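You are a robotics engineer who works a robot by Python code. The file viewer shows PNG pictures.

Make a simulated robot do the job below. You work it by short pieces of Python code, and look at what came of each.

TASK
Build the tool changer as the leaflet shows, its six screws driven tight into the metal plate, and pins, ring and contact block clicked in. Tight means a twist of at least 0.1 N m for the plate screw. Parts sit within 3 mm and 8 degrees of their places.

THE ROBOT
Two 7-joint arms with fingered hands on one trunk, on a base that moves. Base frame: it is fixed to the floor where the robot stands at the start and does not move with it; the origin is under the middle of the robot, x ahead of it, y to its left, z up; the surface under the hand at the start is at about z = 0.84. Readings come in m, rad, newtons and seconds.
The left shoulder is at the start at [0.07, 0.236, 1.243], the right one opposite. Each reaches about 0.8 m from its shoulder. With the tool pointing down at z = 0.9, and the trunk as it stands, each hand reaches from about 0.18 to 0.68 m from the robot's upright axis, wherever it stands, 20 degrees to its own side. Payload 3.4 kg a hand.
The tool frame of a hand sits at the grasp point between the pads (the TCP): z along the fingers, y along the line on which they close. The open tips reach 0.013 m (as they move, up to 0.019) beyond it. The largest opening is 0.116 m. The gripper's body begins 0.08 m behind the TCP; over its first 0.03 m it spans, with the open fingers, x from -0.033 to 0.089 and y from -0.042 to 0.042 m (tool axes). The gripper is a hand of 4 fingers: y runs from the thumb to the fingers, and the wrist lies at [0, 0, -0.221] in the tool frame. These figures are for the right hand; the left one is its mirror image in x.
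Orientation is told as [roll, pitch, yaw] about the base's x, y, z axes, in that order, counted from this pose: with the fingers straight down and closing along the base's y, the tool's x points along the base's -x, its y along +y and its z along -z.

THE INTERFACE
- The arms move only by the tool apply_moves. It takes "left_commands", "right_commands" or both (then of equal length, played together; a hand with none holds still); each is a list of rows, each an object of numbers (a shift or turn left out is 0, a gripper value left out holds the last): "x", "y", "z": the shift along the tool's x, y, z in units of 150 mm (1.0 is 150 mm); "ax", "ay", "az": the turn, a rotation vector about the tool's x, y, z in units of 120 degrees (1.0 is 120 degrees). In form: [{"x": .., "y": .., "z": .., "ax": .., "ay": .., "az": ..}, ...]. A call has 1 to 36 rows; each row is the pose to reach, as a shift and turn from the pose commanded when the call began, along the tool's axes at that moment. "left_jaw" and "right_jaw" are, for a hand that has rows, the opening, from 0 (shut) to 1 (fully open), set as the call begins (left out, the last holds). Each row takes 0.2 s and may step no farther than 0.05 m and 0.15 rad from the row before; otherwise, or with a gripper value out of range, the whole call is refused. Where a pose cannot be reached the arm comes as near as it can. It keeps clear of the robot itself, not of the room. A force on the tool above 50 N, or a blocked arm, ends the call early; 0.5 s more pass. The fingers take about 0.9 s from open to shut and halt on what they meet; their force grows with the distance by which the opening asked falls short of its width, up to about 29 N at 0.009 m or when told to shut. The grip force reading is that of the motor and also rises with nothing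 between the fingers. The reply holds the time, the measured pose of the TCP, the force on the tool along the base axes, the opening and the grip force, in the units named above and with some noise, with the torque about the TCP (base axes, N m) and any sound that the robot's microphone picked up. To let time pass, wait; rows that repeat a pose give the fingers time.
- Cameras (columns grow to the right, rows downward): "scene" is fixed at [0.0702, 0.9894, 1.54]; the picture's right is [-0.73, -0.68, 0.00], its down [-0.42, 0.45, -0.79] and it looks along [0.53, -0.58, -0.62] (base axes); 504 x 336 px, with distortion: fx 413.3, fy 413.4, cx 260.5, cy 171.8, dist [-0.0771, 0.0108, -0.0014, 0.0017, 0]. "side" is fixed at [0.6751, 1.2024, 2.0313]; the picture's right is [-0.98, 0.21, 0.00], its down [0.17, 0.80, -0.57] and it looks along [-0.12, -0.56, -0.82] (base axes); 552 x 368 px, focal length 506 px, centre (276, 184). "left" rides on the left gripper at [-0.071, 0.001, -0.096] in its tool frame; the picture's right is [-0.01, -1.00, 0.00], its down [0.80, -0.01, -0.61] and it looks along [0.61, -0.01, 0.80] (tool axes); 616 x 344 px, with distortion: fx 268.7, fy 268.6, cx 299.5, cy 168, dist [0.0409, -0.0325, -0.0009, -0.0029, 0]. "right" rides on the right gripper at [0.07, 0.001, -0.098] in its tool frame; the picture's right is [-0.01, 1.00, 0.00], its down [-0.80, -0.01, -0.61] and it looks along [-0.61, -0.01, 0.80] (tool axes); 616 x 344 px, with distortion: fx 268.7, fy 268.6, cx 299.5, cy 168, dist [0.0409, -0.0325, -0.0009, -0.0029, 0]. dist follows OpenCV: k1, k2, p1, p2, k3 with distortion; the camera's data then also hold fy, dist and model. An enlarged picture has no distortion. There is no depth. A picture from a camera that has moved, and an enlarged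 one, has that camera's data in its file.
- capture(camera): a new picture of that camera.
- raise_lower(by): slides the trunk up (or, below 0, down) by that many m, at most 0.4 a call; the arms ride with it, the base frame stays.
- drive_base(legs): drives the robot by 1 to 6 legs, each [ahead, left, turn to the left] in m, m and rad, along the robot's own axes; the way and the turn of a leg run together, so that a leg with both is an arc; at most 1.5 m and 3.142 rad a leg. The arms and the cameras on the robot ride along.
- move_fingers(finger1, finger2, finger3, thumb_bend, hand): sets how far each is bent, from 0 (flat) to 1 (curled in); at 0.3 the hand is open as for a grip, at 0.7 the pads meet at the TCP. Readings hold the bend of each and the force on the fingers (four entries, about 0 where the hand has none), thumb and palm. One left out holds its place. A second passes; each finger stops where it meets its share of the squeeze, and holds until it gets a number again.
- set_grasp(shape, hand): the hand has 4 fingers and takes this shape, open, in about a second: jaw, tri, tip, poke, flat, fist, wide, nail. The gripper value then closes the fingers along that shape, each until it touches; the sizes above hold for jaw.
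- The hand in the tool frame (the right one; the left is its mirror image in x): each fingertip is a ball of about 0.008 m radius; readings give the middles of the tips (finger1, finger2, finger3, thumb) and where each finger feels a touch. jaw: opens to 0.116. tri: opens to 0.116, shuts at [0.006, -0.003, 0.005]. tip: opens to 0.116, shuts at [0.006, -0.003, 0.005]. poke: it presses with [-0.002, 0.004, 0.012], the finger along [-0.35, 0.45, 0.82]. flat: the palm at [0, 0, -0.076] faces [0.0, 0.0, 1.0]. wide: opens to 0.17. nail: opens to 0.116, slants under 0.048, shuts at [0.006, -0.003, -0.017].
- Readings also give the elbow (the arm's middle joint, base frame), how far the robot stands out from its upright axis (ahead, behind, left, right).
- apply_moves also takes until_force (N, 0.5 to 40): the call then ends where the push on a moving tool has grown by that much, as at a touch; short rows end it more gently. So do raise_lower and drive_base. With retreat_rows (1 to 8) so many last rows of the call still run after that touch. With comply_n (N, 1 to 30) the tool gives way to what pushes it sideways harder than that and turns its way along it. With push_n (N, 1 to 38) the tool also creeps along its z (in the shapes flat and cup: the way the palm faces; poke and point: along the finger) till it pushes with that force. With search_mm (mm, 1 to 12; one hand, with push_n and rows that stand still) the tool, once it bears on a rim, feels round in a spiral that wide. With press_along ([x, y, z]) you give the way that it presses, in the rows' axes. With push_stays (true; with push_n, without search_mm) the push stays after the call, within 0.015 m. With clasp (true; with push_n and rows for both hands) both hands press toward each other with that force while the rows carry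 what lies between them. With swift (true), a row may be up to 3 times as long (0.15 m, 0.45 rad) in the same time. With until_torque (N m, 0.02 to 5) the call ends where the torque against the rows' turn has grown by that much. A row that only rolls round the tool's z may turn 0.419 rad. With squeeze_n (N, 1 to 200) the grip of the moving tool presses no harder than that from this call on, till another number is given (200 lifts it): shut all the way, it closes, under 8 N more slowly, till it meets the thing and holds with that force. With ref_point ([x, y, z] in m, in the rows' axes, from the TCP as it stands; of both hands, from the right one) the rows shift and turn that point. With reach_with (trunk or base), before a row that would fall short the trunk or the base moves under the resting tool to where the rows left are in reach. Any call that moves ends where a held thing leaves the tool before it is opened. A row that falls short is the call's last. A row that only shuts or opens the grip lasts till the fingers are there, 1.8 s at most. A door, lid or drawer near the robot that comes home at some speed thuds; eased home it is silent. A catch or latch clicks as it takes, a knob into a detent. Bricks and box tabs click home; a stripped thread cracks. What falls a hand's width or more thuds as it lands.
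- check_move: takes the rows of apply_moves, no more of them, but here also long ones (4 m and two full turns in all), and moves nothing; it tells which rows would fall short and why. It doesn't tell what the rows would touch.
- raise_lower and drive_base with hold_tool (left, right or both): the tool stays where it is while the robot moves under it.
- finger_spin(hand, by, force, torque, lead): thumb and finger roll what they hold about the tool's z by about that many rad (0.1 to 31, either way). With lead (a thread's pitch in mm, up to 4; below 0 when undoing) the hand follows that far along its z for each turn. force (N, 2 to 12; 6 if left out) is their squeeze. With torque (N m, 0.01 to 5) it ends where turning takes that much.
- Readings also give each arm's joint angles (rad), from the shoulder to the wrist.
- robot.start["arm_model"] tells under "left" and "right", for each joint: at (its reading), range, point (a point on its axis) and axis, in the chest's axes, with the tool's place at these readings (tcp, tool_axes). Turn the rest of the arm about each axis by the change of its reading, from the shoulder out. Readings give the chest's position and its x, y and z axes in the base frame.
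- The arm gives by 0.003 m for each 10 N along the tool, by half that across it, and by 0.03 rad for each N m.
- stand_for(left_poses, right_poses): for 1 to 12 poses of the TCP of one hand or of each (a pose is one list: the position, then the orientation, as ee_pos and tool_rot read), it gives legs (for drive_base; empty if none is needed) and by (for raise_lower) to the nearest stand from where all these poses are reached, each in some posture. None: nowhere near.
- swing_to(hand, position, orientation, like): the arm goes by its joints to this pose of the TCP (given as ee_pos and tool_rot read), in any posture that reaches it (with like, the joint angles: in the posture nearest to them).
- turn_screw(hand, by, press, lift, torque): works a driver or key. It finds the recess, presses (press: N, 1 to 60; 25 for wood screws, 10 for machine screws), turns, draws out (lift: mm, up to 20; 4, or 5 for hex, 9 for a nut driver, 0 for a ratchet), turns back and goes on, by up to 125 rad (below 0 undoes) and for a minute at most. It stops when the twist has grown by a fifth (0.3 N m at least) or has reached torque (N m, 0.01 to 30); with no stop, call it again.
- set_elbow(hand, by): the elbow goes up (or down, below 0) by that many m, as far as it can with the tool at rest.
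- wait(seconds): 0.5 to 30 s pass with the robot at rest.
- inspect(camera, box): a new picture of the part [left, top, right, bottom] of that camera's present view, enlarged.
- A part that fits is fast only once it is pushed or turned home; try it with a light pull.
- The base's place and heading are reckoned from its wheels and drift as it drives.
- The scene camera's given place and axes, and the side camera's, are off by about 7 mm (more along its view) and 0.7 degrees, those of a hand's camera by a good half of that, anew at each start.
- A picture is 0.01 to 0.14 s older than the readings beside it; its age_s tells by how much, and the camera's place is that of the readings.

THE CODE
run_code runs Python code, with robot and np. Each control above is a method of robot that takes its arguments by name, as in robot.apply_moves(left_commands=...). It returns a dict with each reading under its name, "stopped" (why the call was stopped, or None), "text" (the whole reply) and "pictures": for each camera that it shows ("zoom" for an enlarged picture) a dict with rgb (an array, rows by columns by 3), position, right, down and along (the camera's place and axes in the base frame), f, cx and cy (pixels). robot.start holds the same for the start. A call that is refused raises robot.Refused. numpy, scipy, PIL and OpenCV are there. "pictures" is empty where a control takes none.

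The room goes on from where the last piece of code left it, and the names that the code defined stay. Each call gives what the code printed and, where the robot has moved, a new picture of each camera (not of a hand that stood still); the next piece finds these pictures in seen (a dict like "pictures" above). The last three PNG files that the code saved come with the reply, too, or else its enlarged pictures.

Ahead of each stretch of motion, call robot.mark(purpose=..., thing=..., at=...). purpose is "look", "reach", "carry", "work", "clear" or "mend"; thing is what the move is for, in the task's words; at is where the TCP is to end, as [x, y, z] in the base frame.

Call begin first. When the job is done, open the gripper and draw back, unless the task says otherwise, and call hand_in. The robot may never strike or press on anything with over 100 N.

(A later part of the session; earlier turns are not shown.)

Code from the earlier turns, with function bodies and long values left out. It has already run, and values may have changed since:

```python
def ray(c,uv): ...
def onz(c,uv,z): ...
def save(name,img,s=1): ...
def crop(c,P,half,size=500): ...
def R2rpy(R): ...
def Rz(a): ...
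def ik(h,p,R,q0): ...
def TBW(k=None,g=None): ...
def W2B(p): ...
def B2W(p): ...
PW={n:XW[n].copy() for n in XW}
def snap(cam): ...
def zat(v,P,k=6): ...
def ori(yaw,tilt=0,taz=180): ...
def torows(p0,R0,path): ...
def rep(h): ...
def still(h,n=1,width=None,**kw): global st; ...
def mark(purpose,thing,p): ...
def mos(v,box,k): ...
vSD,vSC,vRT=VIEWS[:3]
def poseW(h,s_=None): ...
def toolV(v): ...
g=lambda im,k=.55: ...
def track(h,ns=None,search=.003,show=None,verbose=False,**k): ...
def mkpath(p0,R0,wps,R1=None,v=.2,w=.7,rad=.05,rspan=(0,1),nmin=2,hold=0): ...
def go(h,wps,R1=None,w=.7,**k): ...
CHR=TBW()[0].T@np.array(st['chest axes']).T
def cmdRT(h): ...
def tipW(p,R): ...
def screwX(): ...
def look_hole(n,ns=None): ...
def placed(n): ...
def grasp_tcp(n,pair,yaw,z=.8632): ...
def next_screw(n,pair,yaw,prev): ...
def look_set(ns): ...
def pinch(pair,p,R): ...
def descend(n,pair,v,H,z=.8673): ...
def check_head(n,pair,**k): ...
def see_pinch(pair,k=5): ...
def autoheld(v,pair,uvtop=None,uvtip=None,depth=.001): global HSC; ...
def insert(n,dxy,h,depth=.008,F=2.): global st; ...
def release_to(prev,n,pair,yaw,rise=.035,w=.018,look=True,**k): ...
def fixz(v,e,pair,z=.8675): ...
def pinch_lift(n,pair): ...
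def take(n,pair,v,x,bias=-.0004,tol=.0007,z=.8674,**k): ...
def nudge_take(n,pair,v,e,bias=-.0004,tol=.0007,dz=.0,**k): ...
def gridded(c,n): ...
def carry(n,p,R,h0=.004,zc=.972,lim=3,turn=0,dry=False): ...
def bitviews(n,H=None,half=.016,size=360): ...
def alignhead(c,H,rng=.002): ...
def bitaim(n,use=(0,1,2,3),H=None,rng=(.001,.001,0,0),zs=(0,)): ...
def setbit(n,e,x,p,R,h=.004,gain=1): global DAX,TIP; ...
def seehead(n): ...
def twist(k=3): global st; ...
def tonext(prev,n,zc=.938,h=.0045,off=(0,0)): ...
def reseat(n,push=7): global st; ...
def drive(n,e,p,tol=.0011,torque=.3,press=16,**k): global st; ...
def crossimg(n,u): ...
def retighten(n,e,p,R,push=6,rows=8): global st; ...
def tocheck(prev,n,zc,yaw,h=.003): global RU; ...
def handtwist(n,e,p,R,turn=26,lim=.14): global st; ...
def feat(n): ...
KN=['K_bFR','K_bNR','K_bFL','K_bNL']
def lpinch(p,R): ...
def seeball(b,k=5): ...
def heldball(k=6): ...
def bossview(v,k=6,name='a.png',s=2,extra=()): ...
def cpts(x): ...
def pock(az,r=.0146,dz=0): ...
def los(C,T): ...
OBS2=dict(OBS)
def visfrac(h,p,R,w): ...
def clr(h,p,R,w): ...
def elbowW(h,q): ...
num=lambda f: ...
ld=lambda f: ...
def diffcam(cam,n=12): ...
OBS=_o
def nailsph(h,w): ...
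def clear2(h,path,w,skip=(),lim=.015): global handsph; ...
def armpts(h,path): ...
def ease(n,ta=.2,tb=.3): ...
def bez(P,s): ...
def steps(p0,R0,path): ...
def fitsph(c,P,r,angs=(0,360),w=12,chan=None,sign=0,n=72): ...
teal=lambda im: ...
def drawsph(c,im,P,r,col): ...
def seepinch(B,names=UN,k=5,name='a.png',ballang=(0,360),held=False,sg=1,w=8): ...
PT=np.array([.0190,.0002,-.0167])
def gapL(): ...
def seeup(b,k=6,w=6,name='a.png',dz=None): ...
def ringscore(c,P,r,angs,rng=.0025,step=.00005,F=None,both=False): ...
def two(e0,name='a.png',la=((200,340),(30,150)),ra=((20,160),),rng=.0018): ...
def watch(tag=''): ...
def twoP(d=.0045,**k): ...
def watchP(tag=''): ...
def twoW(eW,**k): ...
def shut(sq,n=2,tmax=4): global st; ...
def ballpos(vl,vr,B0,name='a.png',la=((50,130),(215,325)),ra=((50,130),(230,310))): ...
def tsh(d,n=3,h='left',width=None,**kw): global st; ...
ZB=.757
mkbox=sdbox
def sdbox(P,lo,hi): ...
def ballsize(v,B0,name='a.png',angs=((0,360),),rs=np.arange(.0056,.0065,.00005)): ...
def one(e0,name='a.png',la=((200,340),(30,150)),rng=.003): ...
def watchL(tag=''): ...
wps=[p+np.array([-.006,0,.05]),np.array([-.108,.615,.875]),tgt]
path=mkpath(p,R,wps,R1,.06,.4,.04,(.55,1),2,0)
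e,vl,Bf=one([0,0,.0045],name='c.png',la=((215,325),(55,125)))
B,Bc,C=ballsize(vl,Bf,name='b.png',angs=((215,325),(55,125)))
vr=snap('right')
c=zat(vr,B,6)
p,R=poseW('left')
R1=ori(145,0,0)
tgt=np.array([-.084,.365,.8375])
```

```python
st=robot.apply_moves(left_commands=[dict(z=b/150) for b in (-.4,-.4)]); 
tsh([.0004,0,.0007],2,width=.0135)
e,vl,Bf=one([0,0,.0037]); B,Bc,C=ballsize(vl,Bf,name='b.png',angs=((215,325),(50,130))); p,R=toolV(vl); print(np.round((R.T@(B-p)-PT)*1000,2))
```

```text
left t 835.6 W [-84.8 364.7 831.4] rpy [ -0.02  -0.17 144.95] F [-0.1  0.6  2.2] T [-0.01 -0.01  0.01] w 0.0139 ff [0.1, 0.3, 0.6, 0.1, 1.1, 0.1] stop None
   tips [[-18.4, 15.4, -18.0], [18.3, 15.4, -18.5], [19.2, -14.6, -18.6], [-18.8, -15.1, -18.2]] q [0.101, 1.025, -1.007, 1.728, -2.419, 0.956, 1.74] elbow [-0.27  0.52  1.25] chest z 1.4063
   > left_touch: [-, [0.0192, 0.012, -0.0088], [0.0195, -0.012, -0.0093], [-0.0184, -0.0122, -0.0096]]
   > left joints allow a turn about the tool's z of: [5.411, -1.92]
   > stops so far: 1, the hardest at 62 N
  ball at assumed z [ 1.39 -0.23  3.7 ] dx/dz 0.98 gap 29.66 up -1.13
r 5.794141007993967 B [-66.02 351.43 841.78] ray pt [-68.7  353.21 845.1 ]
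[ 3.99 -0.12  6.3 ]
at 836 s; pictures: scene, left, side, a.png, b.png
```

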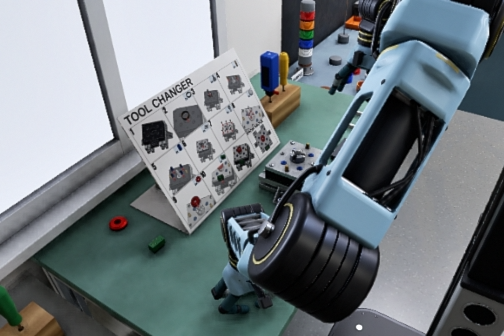

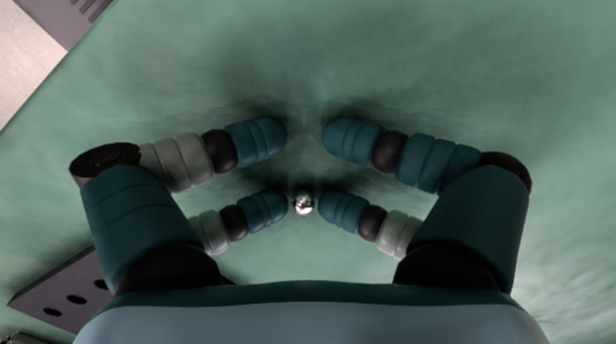

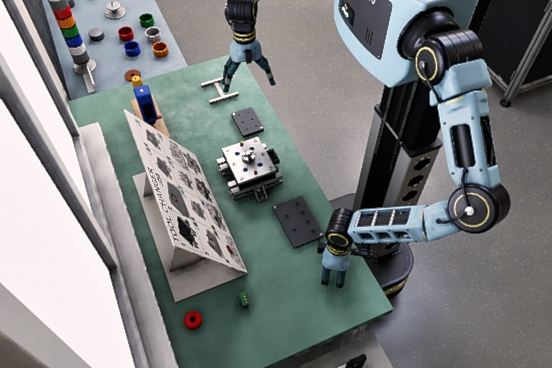

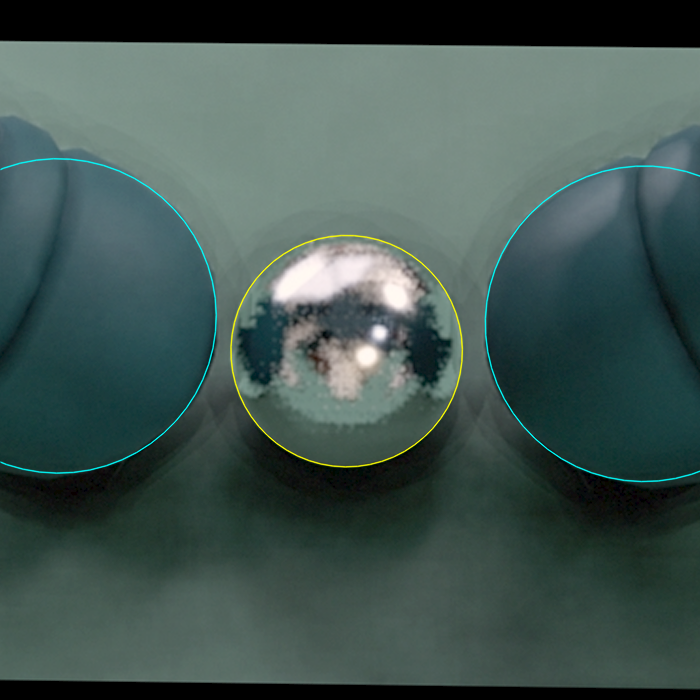

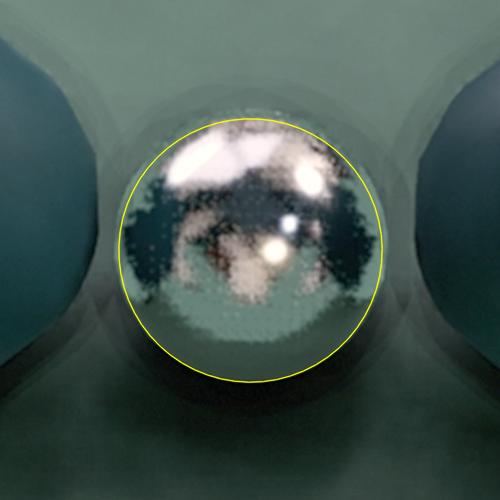

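```python
tsh([.0011,0,-.0004],2)
e,vl,Bf=one([0,0,.0035])
```

```text
left t 836.1 W [-83.8 364.1 831.6] rpy [  0.05  -0.12 145.06] F [-0.8 -0.8  2.2] T [ 0.   -0.03  0.01] w 0.014 ff [0.1, 0.6, 0.7, 0.0, 0.8, 0.0] stop None
   tips [[-18.4, 15.4, -18.0], [19.2, 15.4, -17.0], [19.4, -14.4, -16.7], [-19.3, -15.1, -16.9]] q [0.103, 1.023, -1.007, 1.726, -2.419, 0.958, 1.74] elbow [-0.26  0.51  1.25] chest z 1.4063
   > left_touch: [-, [0.019, 0.0138, -0.008], [0.0187, -0.0136, -0.0072], [-0.0178, -0.0119, -0.0081]]
   > left joints allow a turn about the tool's z of: [5.411, -1.92]
   > stops so far: 1, the hardest at 62 N
  ball at assumed z [0.42 0.19 3.5 ] dx/dz 0.97 gap 30.49 up -1.53
at 836 s; pictures: scene, side, a.png
```

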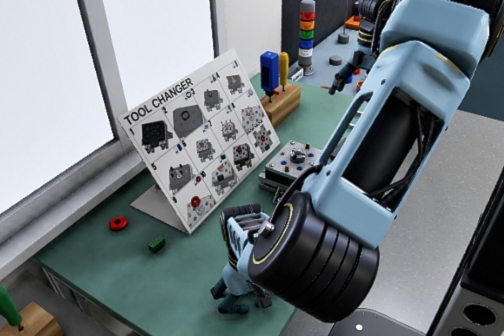

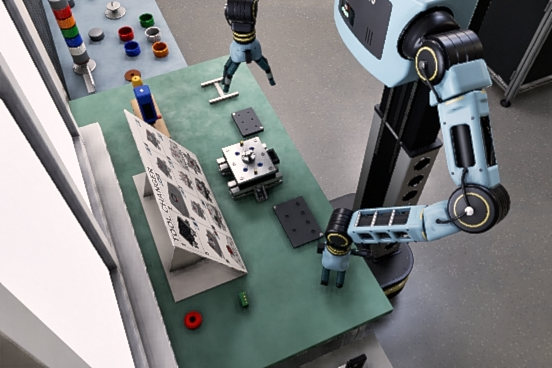

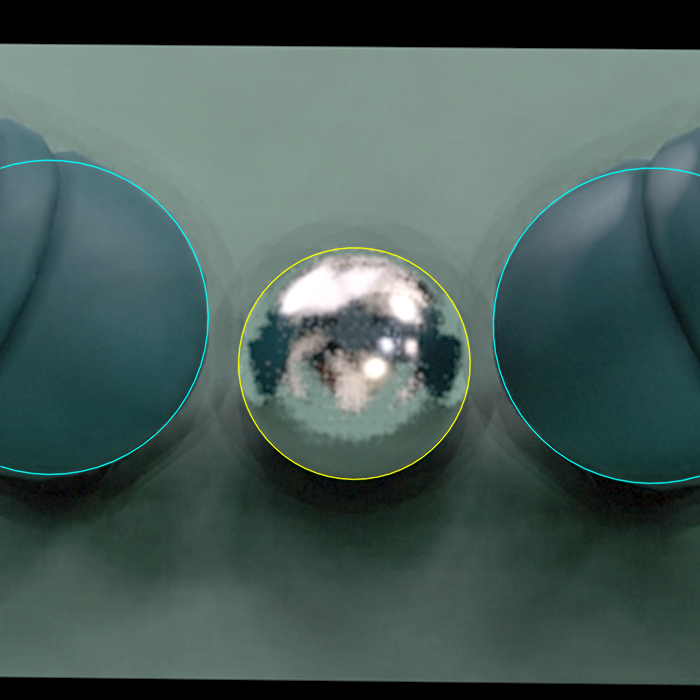

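```python
shut(5); print(gapL()); HP=[]; watchL('shut')
if 20.5<gapL()<24.5:
    p,R=poseW('left'); mark('carry','the fallen steel ball',p+np.array([0,0,.008]))
    st=robot.apply_moves(left_commands=[dict(z=-z/.15) for z in (.001,.004,.007,.008)]); rep('left'); print(gapL())
    watchL('lift8')
p,R=poseW('left'); R1=ori(89.5,0,0)
Bt=pock(90,.0162); Bt[2]=.959; tgt=Bt-R1@np.array([.019,.0002,-.0124])
wps=[p+np.array([0,-.01,.035]),np.array([-.025,.125,.953]),tgt+np.array([0,.02,.005]),tgt]
path=mkpath(p,R,wps,R1,.065,.4,.04,(.1,.85),2,0); c=clear2('left',path,.006,lim=.025); print(len(path),robot.check_move(left_commands=torows(p,R,path))['text'].split('\n')[0],tgt)
```

```text
left t 837.3 W [-84.  363.6 831.3] rpy [  0.09  -0.1  145.04] F [-0.5 -0.7  1. ] T [-0.01 -0.02  0.04] w 0.0022 ff [0.0, 3.4, 3.7, 0.1, 0.0, 0.1] stop None
   tips [[-17.9, 6.8, -19.5], [18.9, 11.6, -17.7], [18.4, -11.9, -18.3], [-19.7, -6.3, -17.5]] q [0.103, 1.023, -1.007, 1.728, -2.421, 0.958, 1.742] elbow [-0.26  0.51  1.25] chest z 1.4062
   > left_mean force: [-0.22, 0.07, 1.96]
   > left_touch: [-, [0.0181, 0.0059, -0.0162], [0.0177, -0.0061, -0.0161], -]
   > right_mean force: [0.16, 0.05, -0.07]
   > left joints allow a turn about the tool's z of: [5.411, -1.92]
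   > stops so far: 1, the hardest at 62 N
left t 837.3 W [-84.  363.6 831.3] rpy [  0.09  -0.1  145.04] F [-0.5 -0.7  1. ] T [-0.01 -0.02  0.04] w 0.0022 ff [0.0, 3.4, 3.7, 0.1, 0.0, 0.1] stop None
   tips [[-17.9, 6.8, -19.5], [18.9, 11.6, -17.7], [18.4, -11.9, -18.3], [-19.7, -6.3, -17.5]] q [0.103, 1.023, -1.007, 1.728, -2.421, 0.958, 1.742] elbow [-0.26  0.51  1.25] chest z 1.4062
   > left_mean force: [-0.22, 0.07, 1.96]
   > left_touch: [-, [0.0181, 0.0059, -0.0162], [0.0177, -0.0061, -0.0161], -]
   > right_mean force: [0.16, 0.05, -0.07]
   > left joints allow a turn about the tool's z of: [5.411, -1.92]
   > stops so far: 1, the hardest at 62 N
  motor 4.8
23.5
left t 838.5 W [-84.3 364.5 840.2] rpy [  0.06   0.04 144.93] F [-0.2 -0.2 -0.1] T [ 0.02 -0.01 -0.01] w 0.0013 ff [0.0, 3.9, 4.0, 0.0, 0.0, 0.0] stop None
   tips [[-17.9, 6.8, -19.5], [19.3, 11.4, -17.9], [18.4, -11.9, -18.3], [-19.7, -6.3, -17.5]] q [0.101, 1.044, -1.0, 1.761, -2.414, 0.97, 1.751] elbow [-0.26  0.52  1.25] chest z 1.4063
   > left_touch: [-, [0.0186, 0.0058, -0.0154], [0.0172, -0.0058, -0.0162], -]
   > left joints allow a turn about the tool's z of: [5.061, -1.92]
   > stops so far: 1, the hardest at 62 N
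23.3
  clearance {'table': (12.0, 0.0, -17), 'rod': (11.5, 1.0, -17), 'pinL': (23.3, 1.0, -17), 'boss': (20.1, 1.0, -17)}
32 every row is in reach [0.0014 0.035  0.9466]
at 839 s; pictures: scene, left, side, a.png
```

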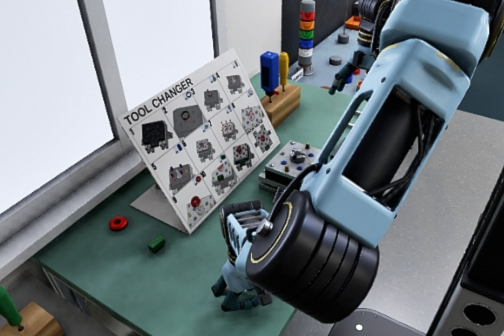

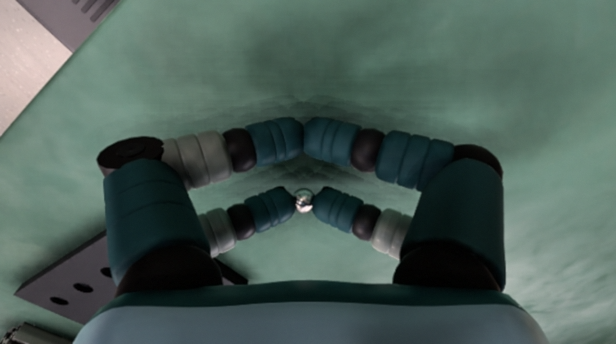

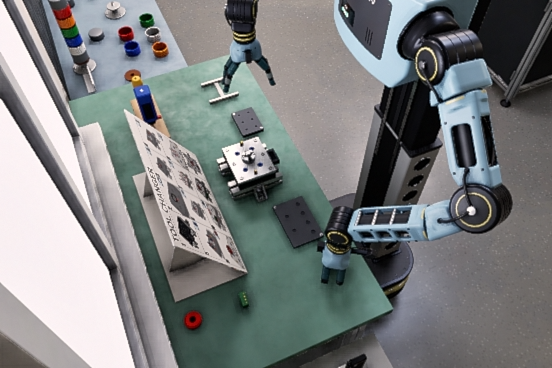

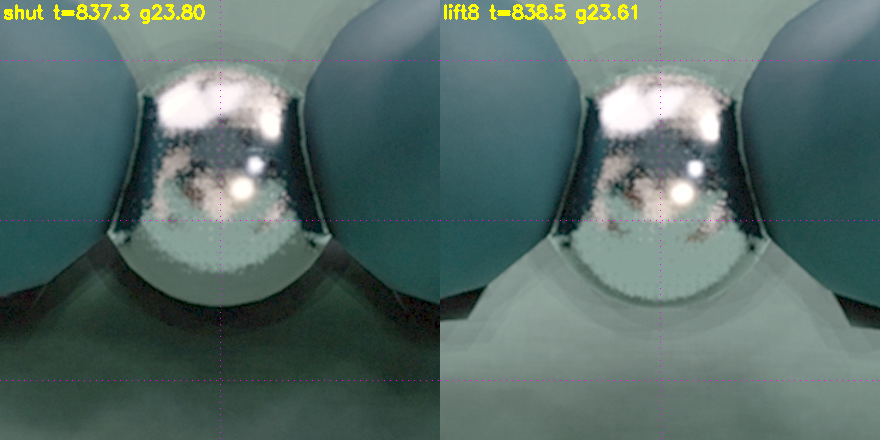

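```python
mark('carry','the fallen steel ball',tgt)
go('left',wps,R1,v=.065,w=.4,rad=.04,rspan=(.1,.85))
watchL('hover')
vl,pl,Rl=track('left',KN); vr,pr,Rr=track('right',KN)
B0=pl+Rl@np.array([.019,.0002,-.0124]); print(np.round(B0*1000,2),pock(90)); B=ballpos(vl,vr,B0,name='b.png'); print(np.round(B*1000,2)); bossview(vr,extra=[B0],name='c.png')
```

```text
left t 846.1 W [  2.8  35.3 945.9] rpy [-0.25 -0.38 89.67] F [-1.   0.2  0.2] T [-0.   -0.02 -0.02] w 0.0013 ff [0.0, 3.8, 3.9, 0.0, 0.0, 0.0] stop None
   tips [[-17.9, 6.8, -19.5], [19.3, 11.4, -17.9], [18.4, -11.9, -18.3], [-19.7, -6.3, -17.5]] q [0.654, 0.162, -1.274, 1.489, -2.48, 1.564, 1.196] elbow [-0.13  0.31  1.2 ] chest z 1.4056
   > left_touch: [-, [0.0176, 0.0056, -0.0152], [0.0177, -0.006, -0.0159], -]
   > left joints allow a turn about the tool's z of: [4.538, -2.094]
   > stops so far: 1, the hardest at 62 N
  seen left 0 [  2.81  35.27 945.87] [-0.25 -0.38 89.67] d [0. 0. 0. 0. 0. 0.]
  seen right 3 [ -75.51 -176.29 1029.23] [-0.13 -7.89 77.62] d [ 0.8 -0.2 -0.1 -0.5 -0.6 -0.6]
[  2.44  16.19 958.14] [0.001  0.0144 0.936 ]
[  2.45  16.7  959.41]
at 846 s; pictures: scene, left, side, a.png, b.png, c.png
```

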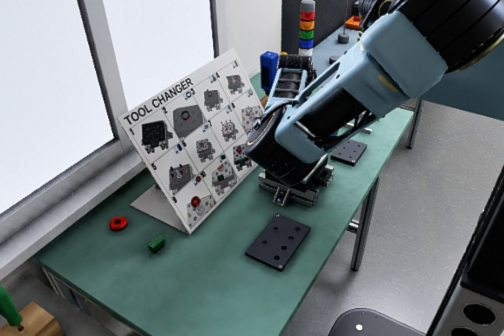

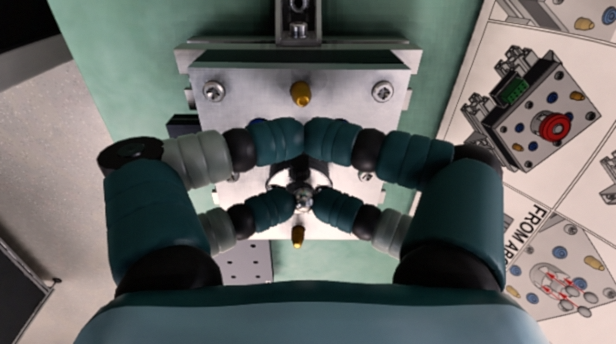

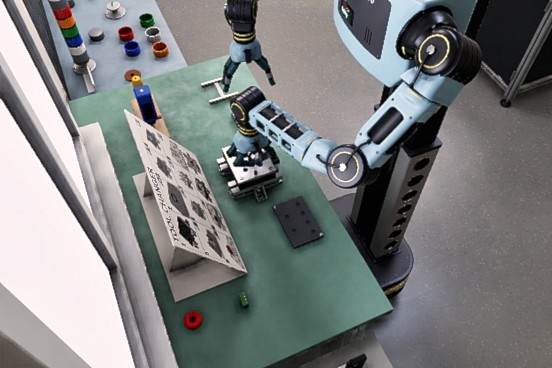

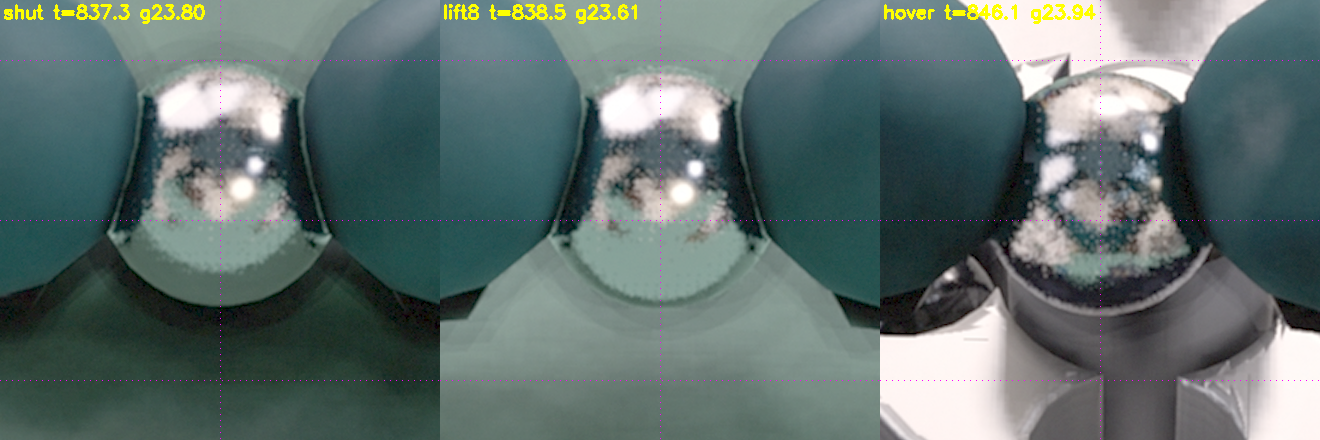

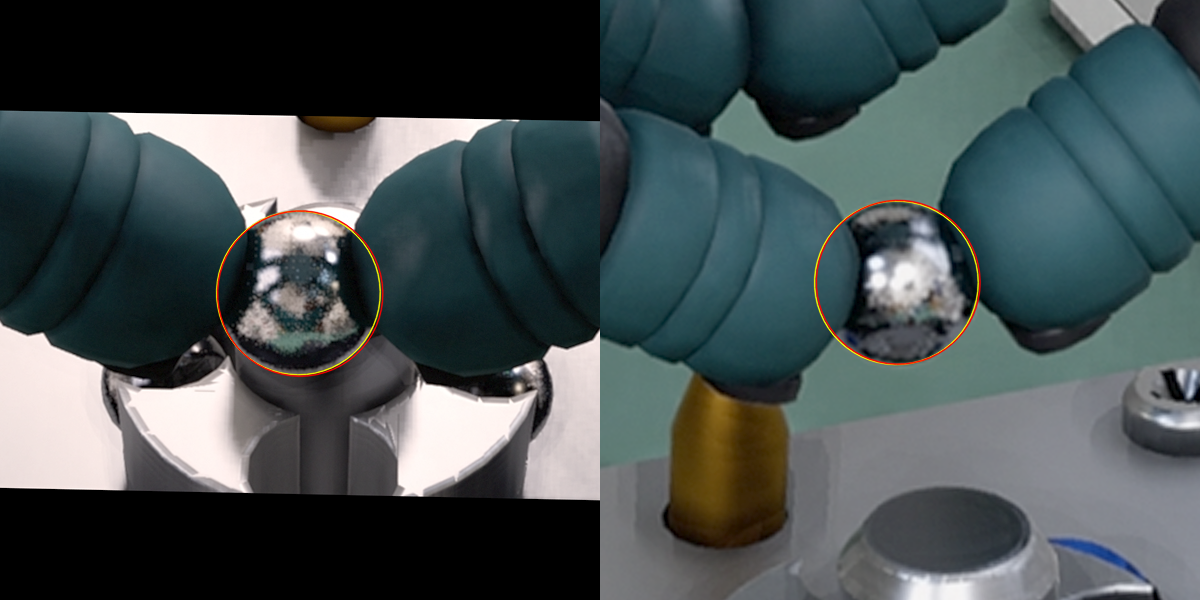

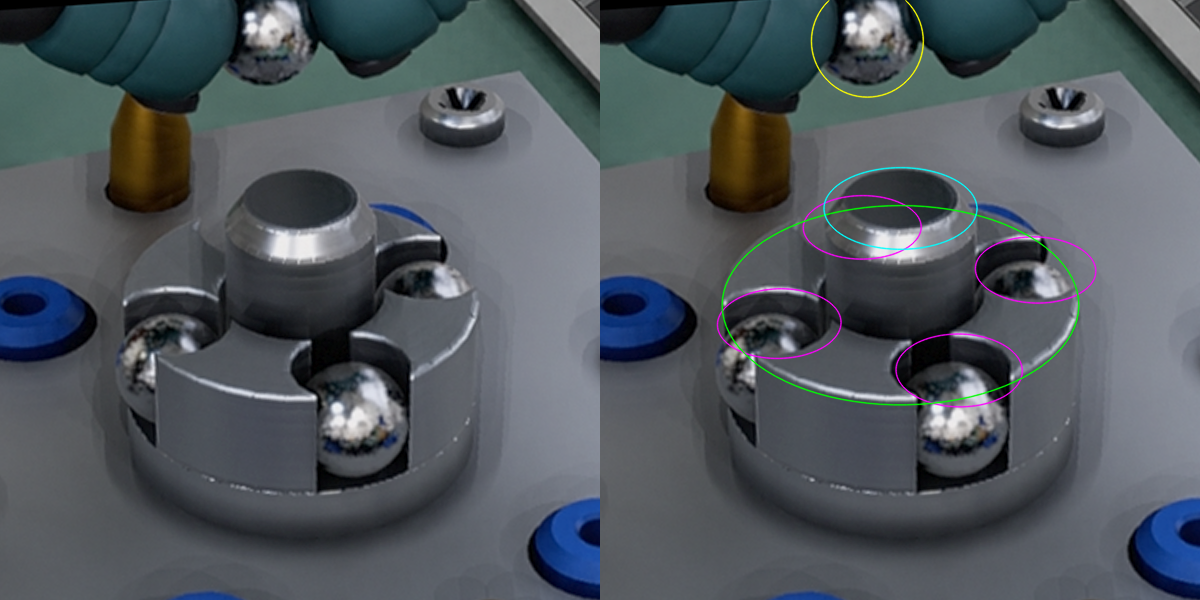

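```python
p,R=poseW('left'); d=np.array([-.002,-.0019,-.0172])
mark('carry','the fallen steel ball',p+d)
go('left',[p+d],None,v=.025,until_force=3)
vl,pl,Rl=track('left',KN); vr,pr,Rr=track('right',KN)
B0=pl+Rl@np.array([.019,.0002,-.0128]); print(np.round(B0*1000,2))
B=ballpos(vl,vr,B0,ra=((40,140),)); print(np.round(B*1000,2)); bossview(vr,extra=[B0],name='b.png'); bossview(vl,extra=[B0],name='c.png')
```

```text
left t 847.6 W [  0.6  33.  929.6] rpy [-0.3  -0.26 89.7 ] F [ 0.3  0.2 -0.2] T [ 0.   -0.03  0.01] w 0.0013 ff [0.0, 3.8, 3.8, 0.0, 0.0, 0.0] stop None
   tips [[-17.9, 6.8, -19.5], [19.3, 11.4, -17.9], [18.4, -11.9, -18.3], [-19.7, -6.3, -17.5]] q [0.642, 0.145, -1.292, 1.435, -2.494, 1.518, 1.187] elbow [-0.13  0.31  1.19] chest z 1.4056
   > left_touch: [-, [0.0171, 0.0059, -0.0157], [0.0181, -0.0064, -0.0164], -]
   > left joints allow a turn about the tool's z of: [4.538, -2.094]
   > stops so far: 1, the hardest at 62 N
  seen left 0 [  0.63  33.01 929.62] [-0.3  -0.26 89.7 ] d [0. 0. 0. 0. 0. 0.]
  seen right 3 [ -75.57 -176.14 1029.24] [-0.13 -7.89 77.63] d [ 0.8 -0.1 -0.  -0.4 -0.7 -0.6]
[  0.26  13.96 942.34]
[  1.15  11.89 940.84]
at 848 s; pictures: scene, left, side, a.png, b.png, c.png
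```

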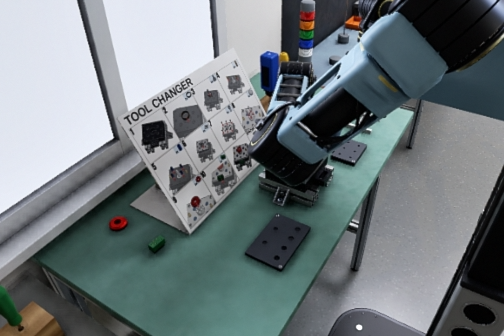

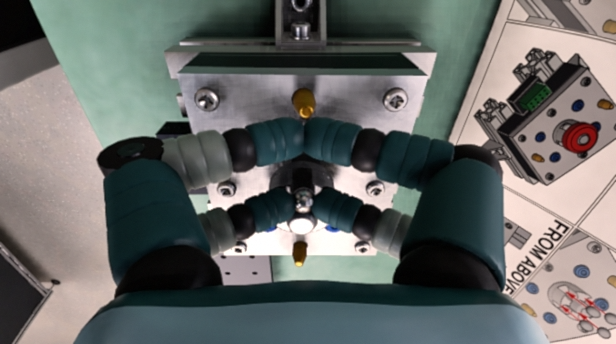

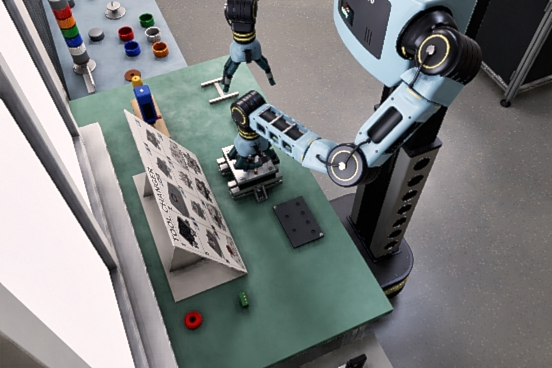

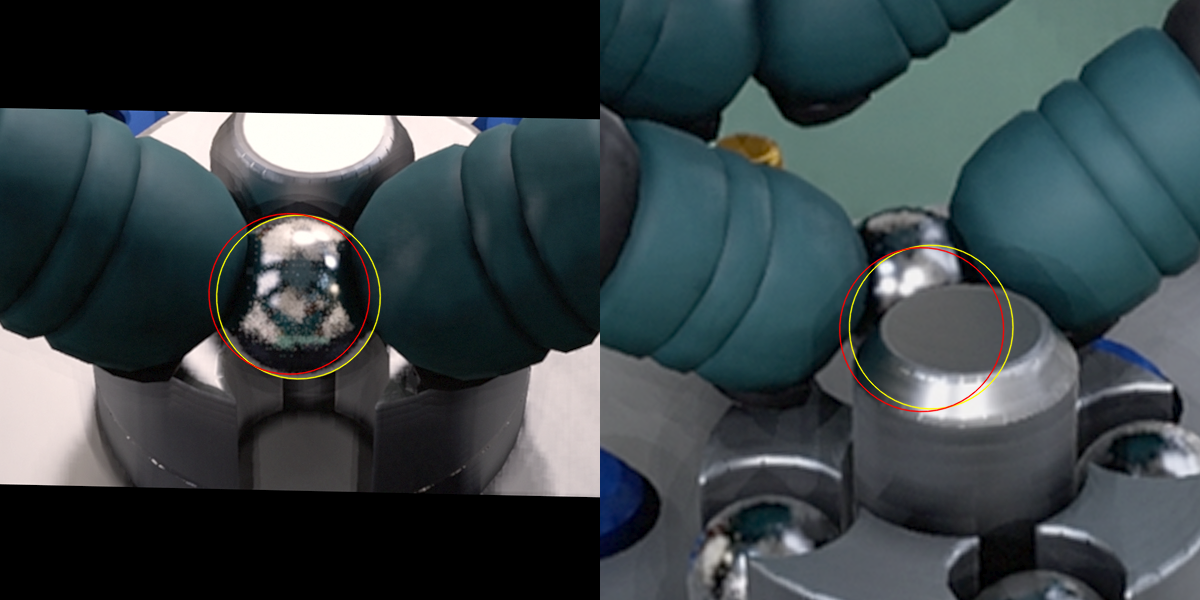

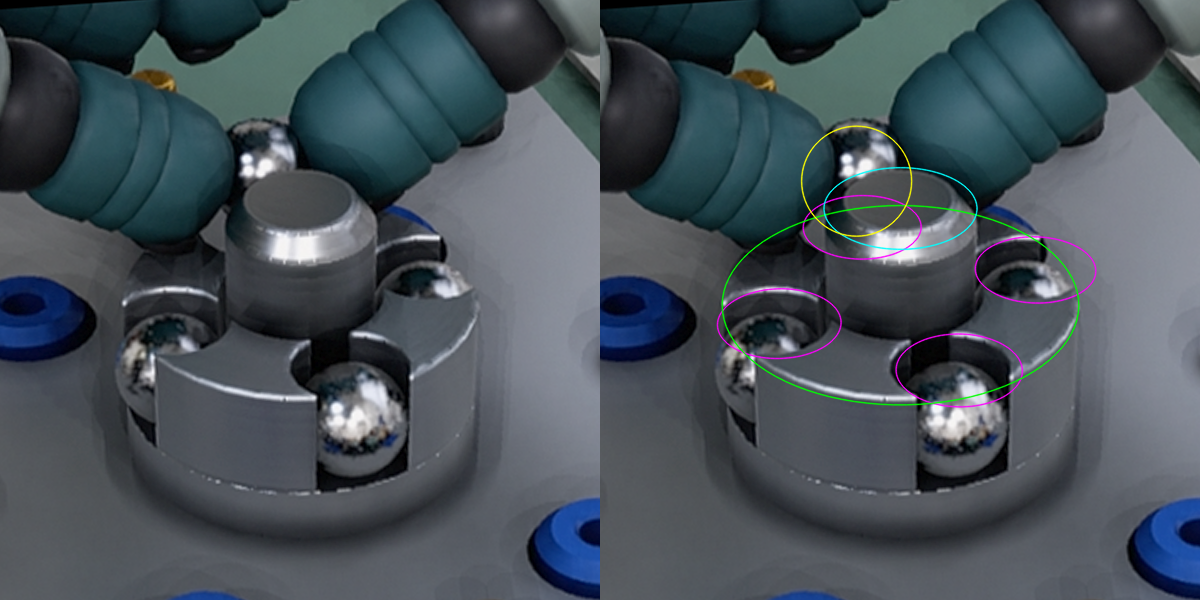

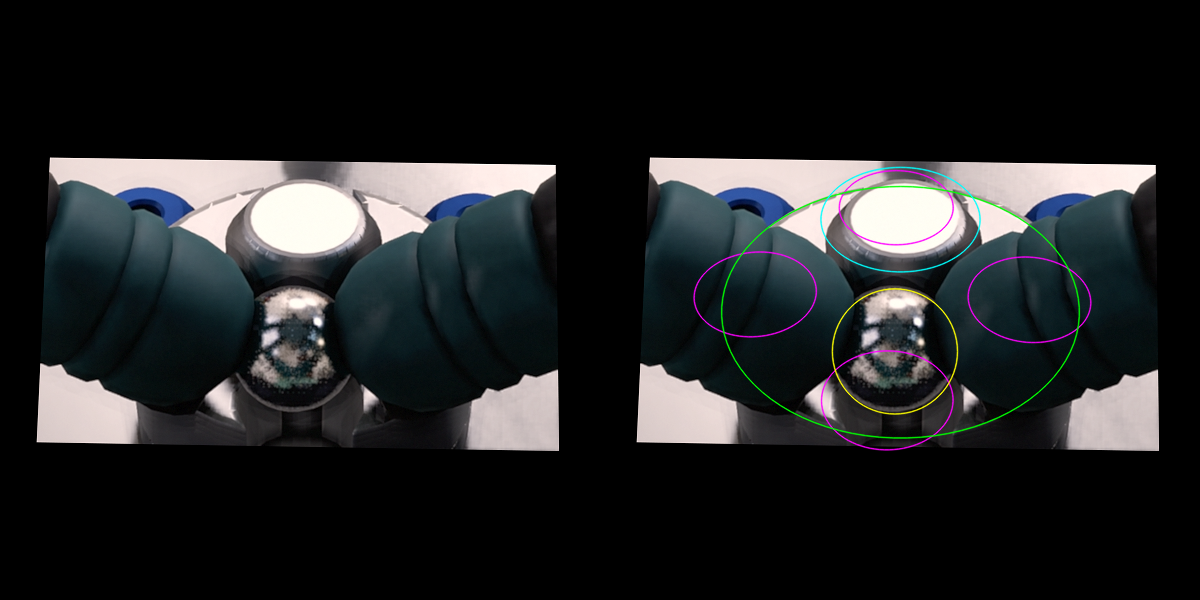

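```python
p,R=poseW('left'); mark('clear','the fallen steel ball',p)
still('left',2,.012)
vl=snap('left'); c=zat(vl,pock(90)-np.array([0,0,.004]),4); save('a.png',g(crop(c,pock(90)-np.array([0,0,.004]),.03,700)['rgb'],.7))
```

```text
left t 848.5 W [  0.6  33.  929.5] rpy [-0.31 -0.26 89.71] F [0.6 0.5 0. ] T [ 0.    0.01 -0.01] w 0.012 ff [0.0, 0.0, 0.0, 0.0, 0.1, 0.0] stop None
   tips [[-18.9, 13.6, -17.9], [18.6, 14.3, -17.8], [18.3, -14.3, -17.3], [-18.9, -13.1, -17.5]] q [0.641, 0.145, -1.292, 1.436, -2.494, 1.518, 1.187] elbow [-0.13  0.31  1.19] chest z 1.4056
   > left_mean force: [0.31, 0.07, 0.14]
   > right_mean force: [0.09, -0.28, 0.1]
   > left joints allow a turn about the tool's z of: [4.538, -2.094]
   > stops so far: 1, the hardest at 62 N
at 849 s; pictures: scene, left, side, a.png
```

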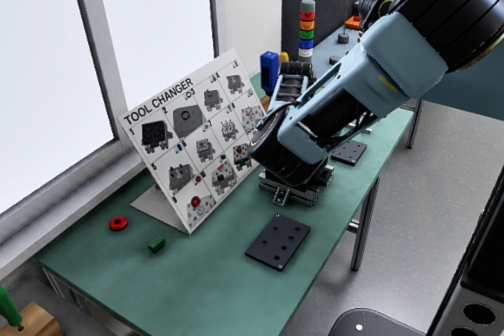

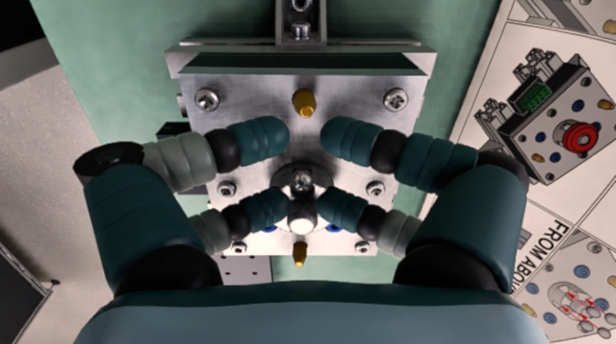

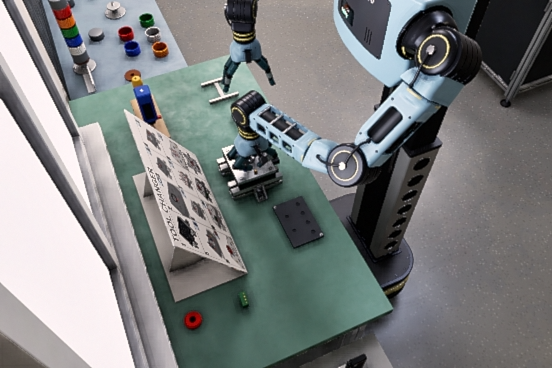

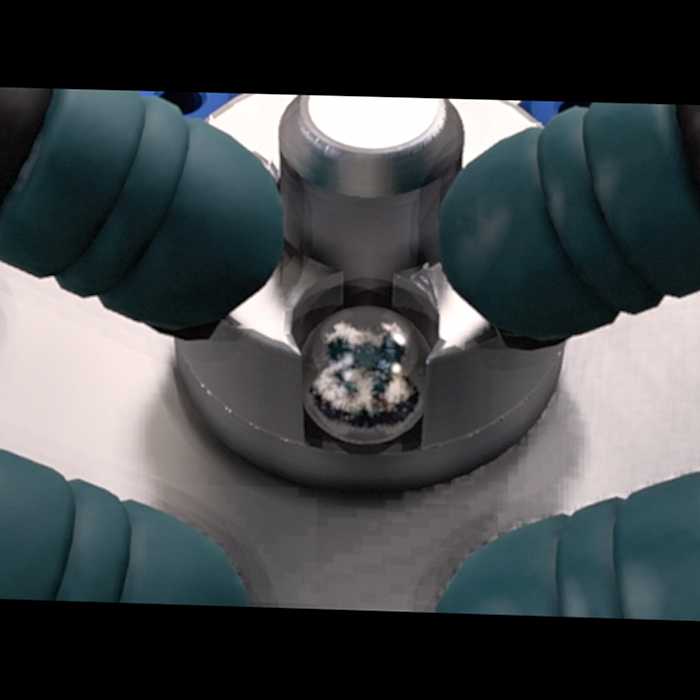

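```python
a=crop(zat(vSC,PW['ring'],6),PW['ring'],.05,500)['rgb']; b=crop(zat(vSD,PW['ring'],6),PW['ring'],.05,500)['rgb']
cbc=np.array([.159,.353,.855]); c1=crop(zat(vSC,cbc,6),cbc,.04,500)['rgb']; c2=crop(zat(vSD,cbc,6),cbc,.04,500)['rgb']
save('a.png',np.vstack([np.hstack([a,b]),np.hstack([c1,c2])]))
save('b.png',mos(vSD,[60,90,290,368],4)['rgb'])
import os; print([f for f in os.listdir('.') if f.endswith('.png')])
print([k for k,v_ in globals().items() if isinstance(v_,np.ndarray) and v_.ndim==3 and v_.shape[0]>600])
```

```text
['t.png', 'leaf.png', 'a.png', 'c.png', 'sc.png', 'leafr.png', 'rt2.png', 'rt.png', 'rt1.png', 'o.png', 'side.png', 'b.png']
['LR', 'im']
at 849 s; pictures: a.png, b.png
```

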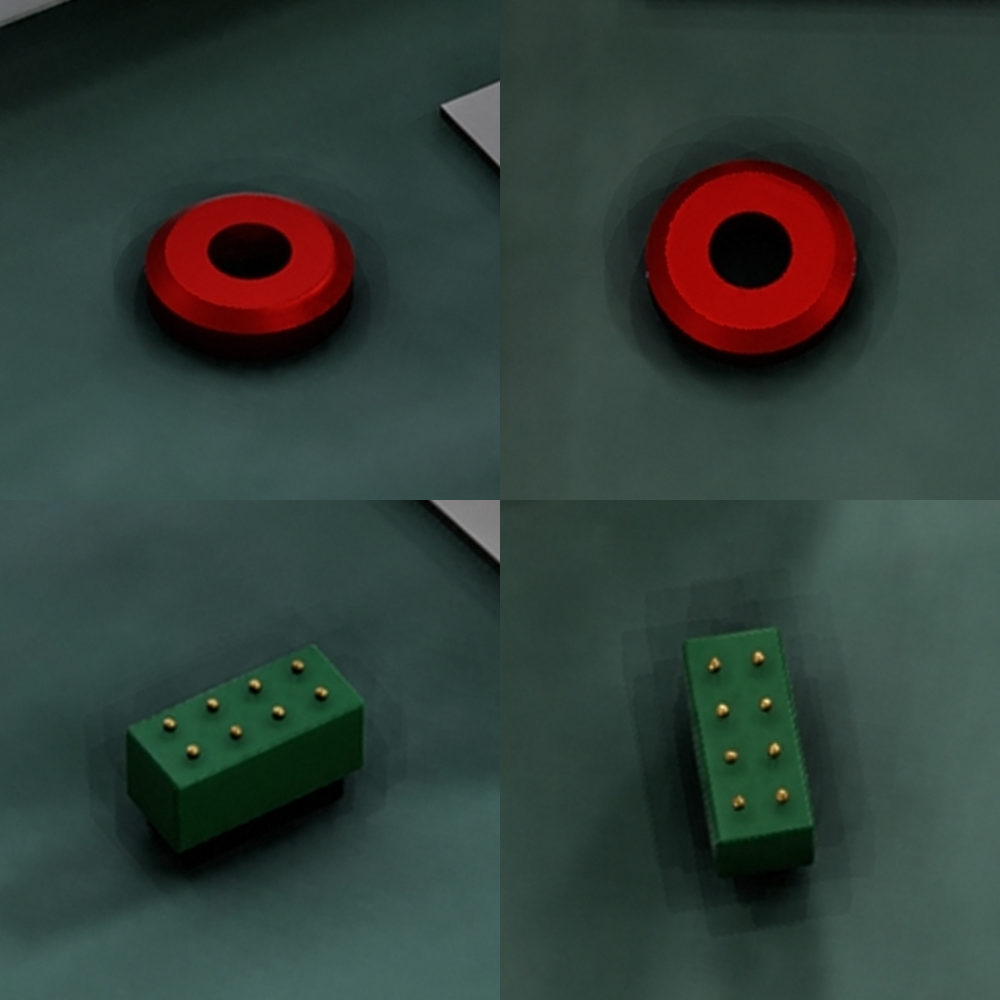

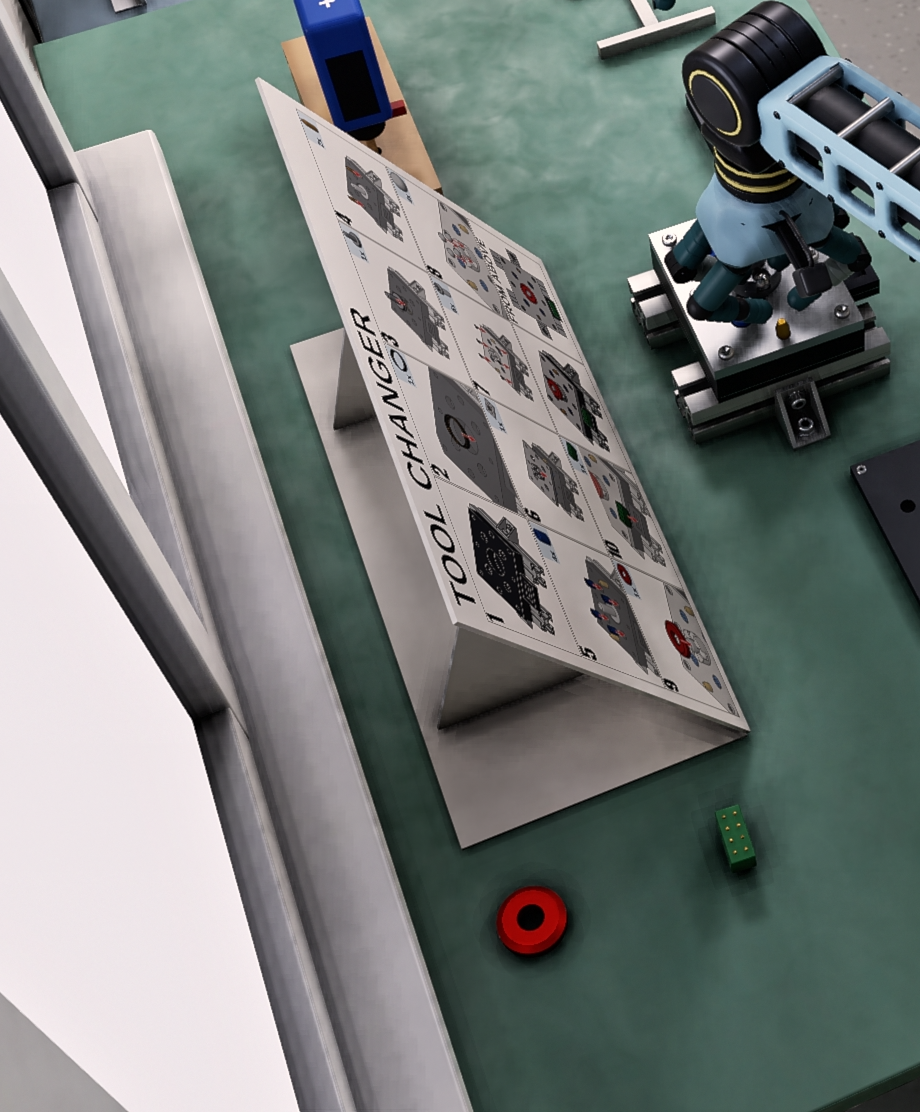

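```python
cS=mos(vSD,[60,90,290,368],4); cC=mos(vSC,[0,140,200,336],4); save('a.png',cC['rgb'])
for uv in ([152,131],[470,1105],[403,893]):
    d=ray(cS,uv)[0]; print([ (z,np.round(onz(cS,uv,z)[:2],3).tolist()) for z in (.86,.88,.9,.92)])
CH=B2W(st['chest position']).copy(); print(CH)
poses={'ring':([.290,.348,.854],ori(90)),'ringUp':([.28,.37,.93],ori(90)),'rod':([.001,0,.948],ori(90)),'cb':([.159,.353,.865],ori(85)),'sock':([-.071,0,.915],ori(90))}
q0=np.array([.4,.7,-1.3,1.5,-2.5,1.2,1.1])
for du,dv,dz in ((0,0,0),(.05,0,-.1),(.06,0,-.15),(.08,0,-.05),(.08,0,-.1),(.1,0,0),(.1,0,-.05),(.1,.05,-.05),(.12,0,0)):
    out=[]
    for n,(p,R) in poses.items():
        q,e=ik('left',CHR.T@(np.array(p)-CH-[du,dv,dz]),CHR.T@R,q0); out.append('%s e%.2f q4 %.2f'%(n,e,q[3]))
    print(du,dv,dz,out)
```

```text
[(0.86, [0.358, -0.364]), (0.88, [0.357, -0.344]), (0.9, [0.356, -0.324]), (0.92, [0.354, -0.303])]
[(0.86, [0.356, 0.442]), (0.88, [0.355, 0.448]), (0.9, [0.353, 0.455]), (0.92, [0.352, 0.461])]
[(0.86, [0.355, 0.306]), (0.88, [0.354, 0.315]), (0.9, [0.353, 0.324]), (0.92, [0.351, 0.333])]
[-0.3713  0.0603  1.4054]
0 0 0 ['ring e8.43 q4 0.20', 'ringUp e4.87 q4 0.20', 'rod e0.00 q4 1.38', 'cb e0.00 q4 0.69', 'sock e0.00 q4 1.51']
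0.05 0 -0.1 ['ring e0.83 q4 0.20', 'ringUp e0.00 q4 0.76', 'rod e0.00 q4 1.77', 'cb e0.00 q4 1.46', 'sock e0.00 q4 1.90']
0.06 0 -0.15 ['ring e0.00 q4 0.69', 'ringUp e0.00 q4 0.98', 'rod e0.00 q4 1.87', 'cb e0.00 q4 1.63', 'sock e0.00 q4 2.01']
0.08 0 -0.05 ['ring e0.42 q4 0.20', 'ringUp e0.00 q4 0.89', 'rod e0.00 q4 1.76', 'cb e0.00 q4 1.46', 'sock e0.00 q4 1.84']
0.08 0 -0.1 ['ring e0.00 q4 0.69', 'ringUp e0.00 q4 1.04', 'rod e0.00 q4 1.86', 'cb e0.00 q4 1.61', 'sock e0.00 q4 1.96']
0.1 0 0 ['ring e1.19 q4 0.20', 'ringUp e0.00 q4 0.86', 'rod e0.00 q4 1.69', 'cb e0.00 q4 1.36', 'sock e0.00 q4 1.73']
0.1 0 -0.05 ['ring e0.00 q4 0.61', 'ringUp e0.00 q4 1.06', 'rod e0.00 q4 1.81', 'cb e0.00 q4 1.55', 'sock e0.00 q4 1.87']
0.1 0.05 -0.05 ['ring e0.00 q4 0.66', 'ringUp e0.00 q4 1.10', 'rod e0.00 q4 1.62', 'cb e0.00 q4 1.57', 'sock e0.00 q4 1.68']
0.12 0 0 ['ring e0.00 q4 0.38', 'ringUp e0.00 q4 1.02', 'rod e0.00 q4 1.73', 'cb e0.00 q4 1.45', 'sock e0.00 q4 1.76']
at 849 s; pictures: a.png
```

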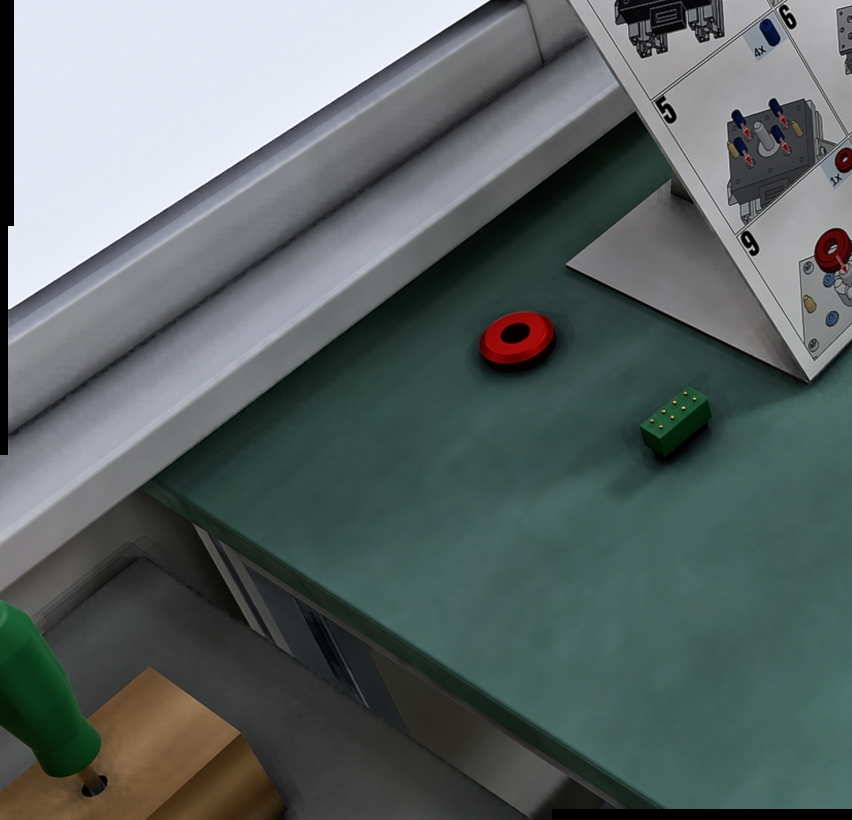

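```python
for z in (.88,.9,.92,.94): print(z,np.round(onz(cC,[[620,82],[0,548],[640,110],[0,590]],z)[:,0],3))
print('column to table edge',OBS2['column'](np.array([[-.17,.06,.83],[-.17,.06,.78]])),'chest',[ (z,np.round(OBS2['chest'](np.array([[-.1,.06,z]])),3)) for z in (1.0,1.1,1.2,1.3,1.4)])
save('a.png',g(mos(vSC,[270,90,504,336],4)['rgb'],.7)); save('b.png',g(mos(vSD,[320,150,480,330],5)['rgb'],.7))
def toB(p,R):
    Rw,t=TBW(); return list(map(float,np.r_[W2B(np.array(p)),R2rpy(Rw@R)]))
print(np.round(toB(*poseW('left')),3),st['left_ee_pos'],st['left_tool_rot'])
r=robot.stand_for(left_poses=[toB([.290,.348,.854],ori(178)),toB([.001,0,.948],ori(120)),toB([.159,.353,.865],ori(175)),toB([-.071,0,.915],ori(180))]); print(r['text'])
```

```text
0.88 [0.376 0.371 0.343 0.347]
0.9 [0.354 0.349 0.322 0.326]
0.92 [0.332 0.327 0.301 0.305]
0.94 [0.309 0.305 0.28  0.284]
column to table edge [0.13 0.13] chest [(1.0, array([0.156])), (1.1, array([0.12])), (1.2, array([0.12])), (1.3, array([0.12])), (1.4, array([0.12]))]
[ 0.562  0.373  0.93  -0.005 -0.005  1.783] [0.5626, 0.3709, 0.9289] [-0.003, -0.005, 1.781]
legs: [[0.15, 0.075, 0.0], [0.0, 0.0, -0.262]]
by: -0.1
at 849 s; pictures: scene, side, a.png, b.png
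```

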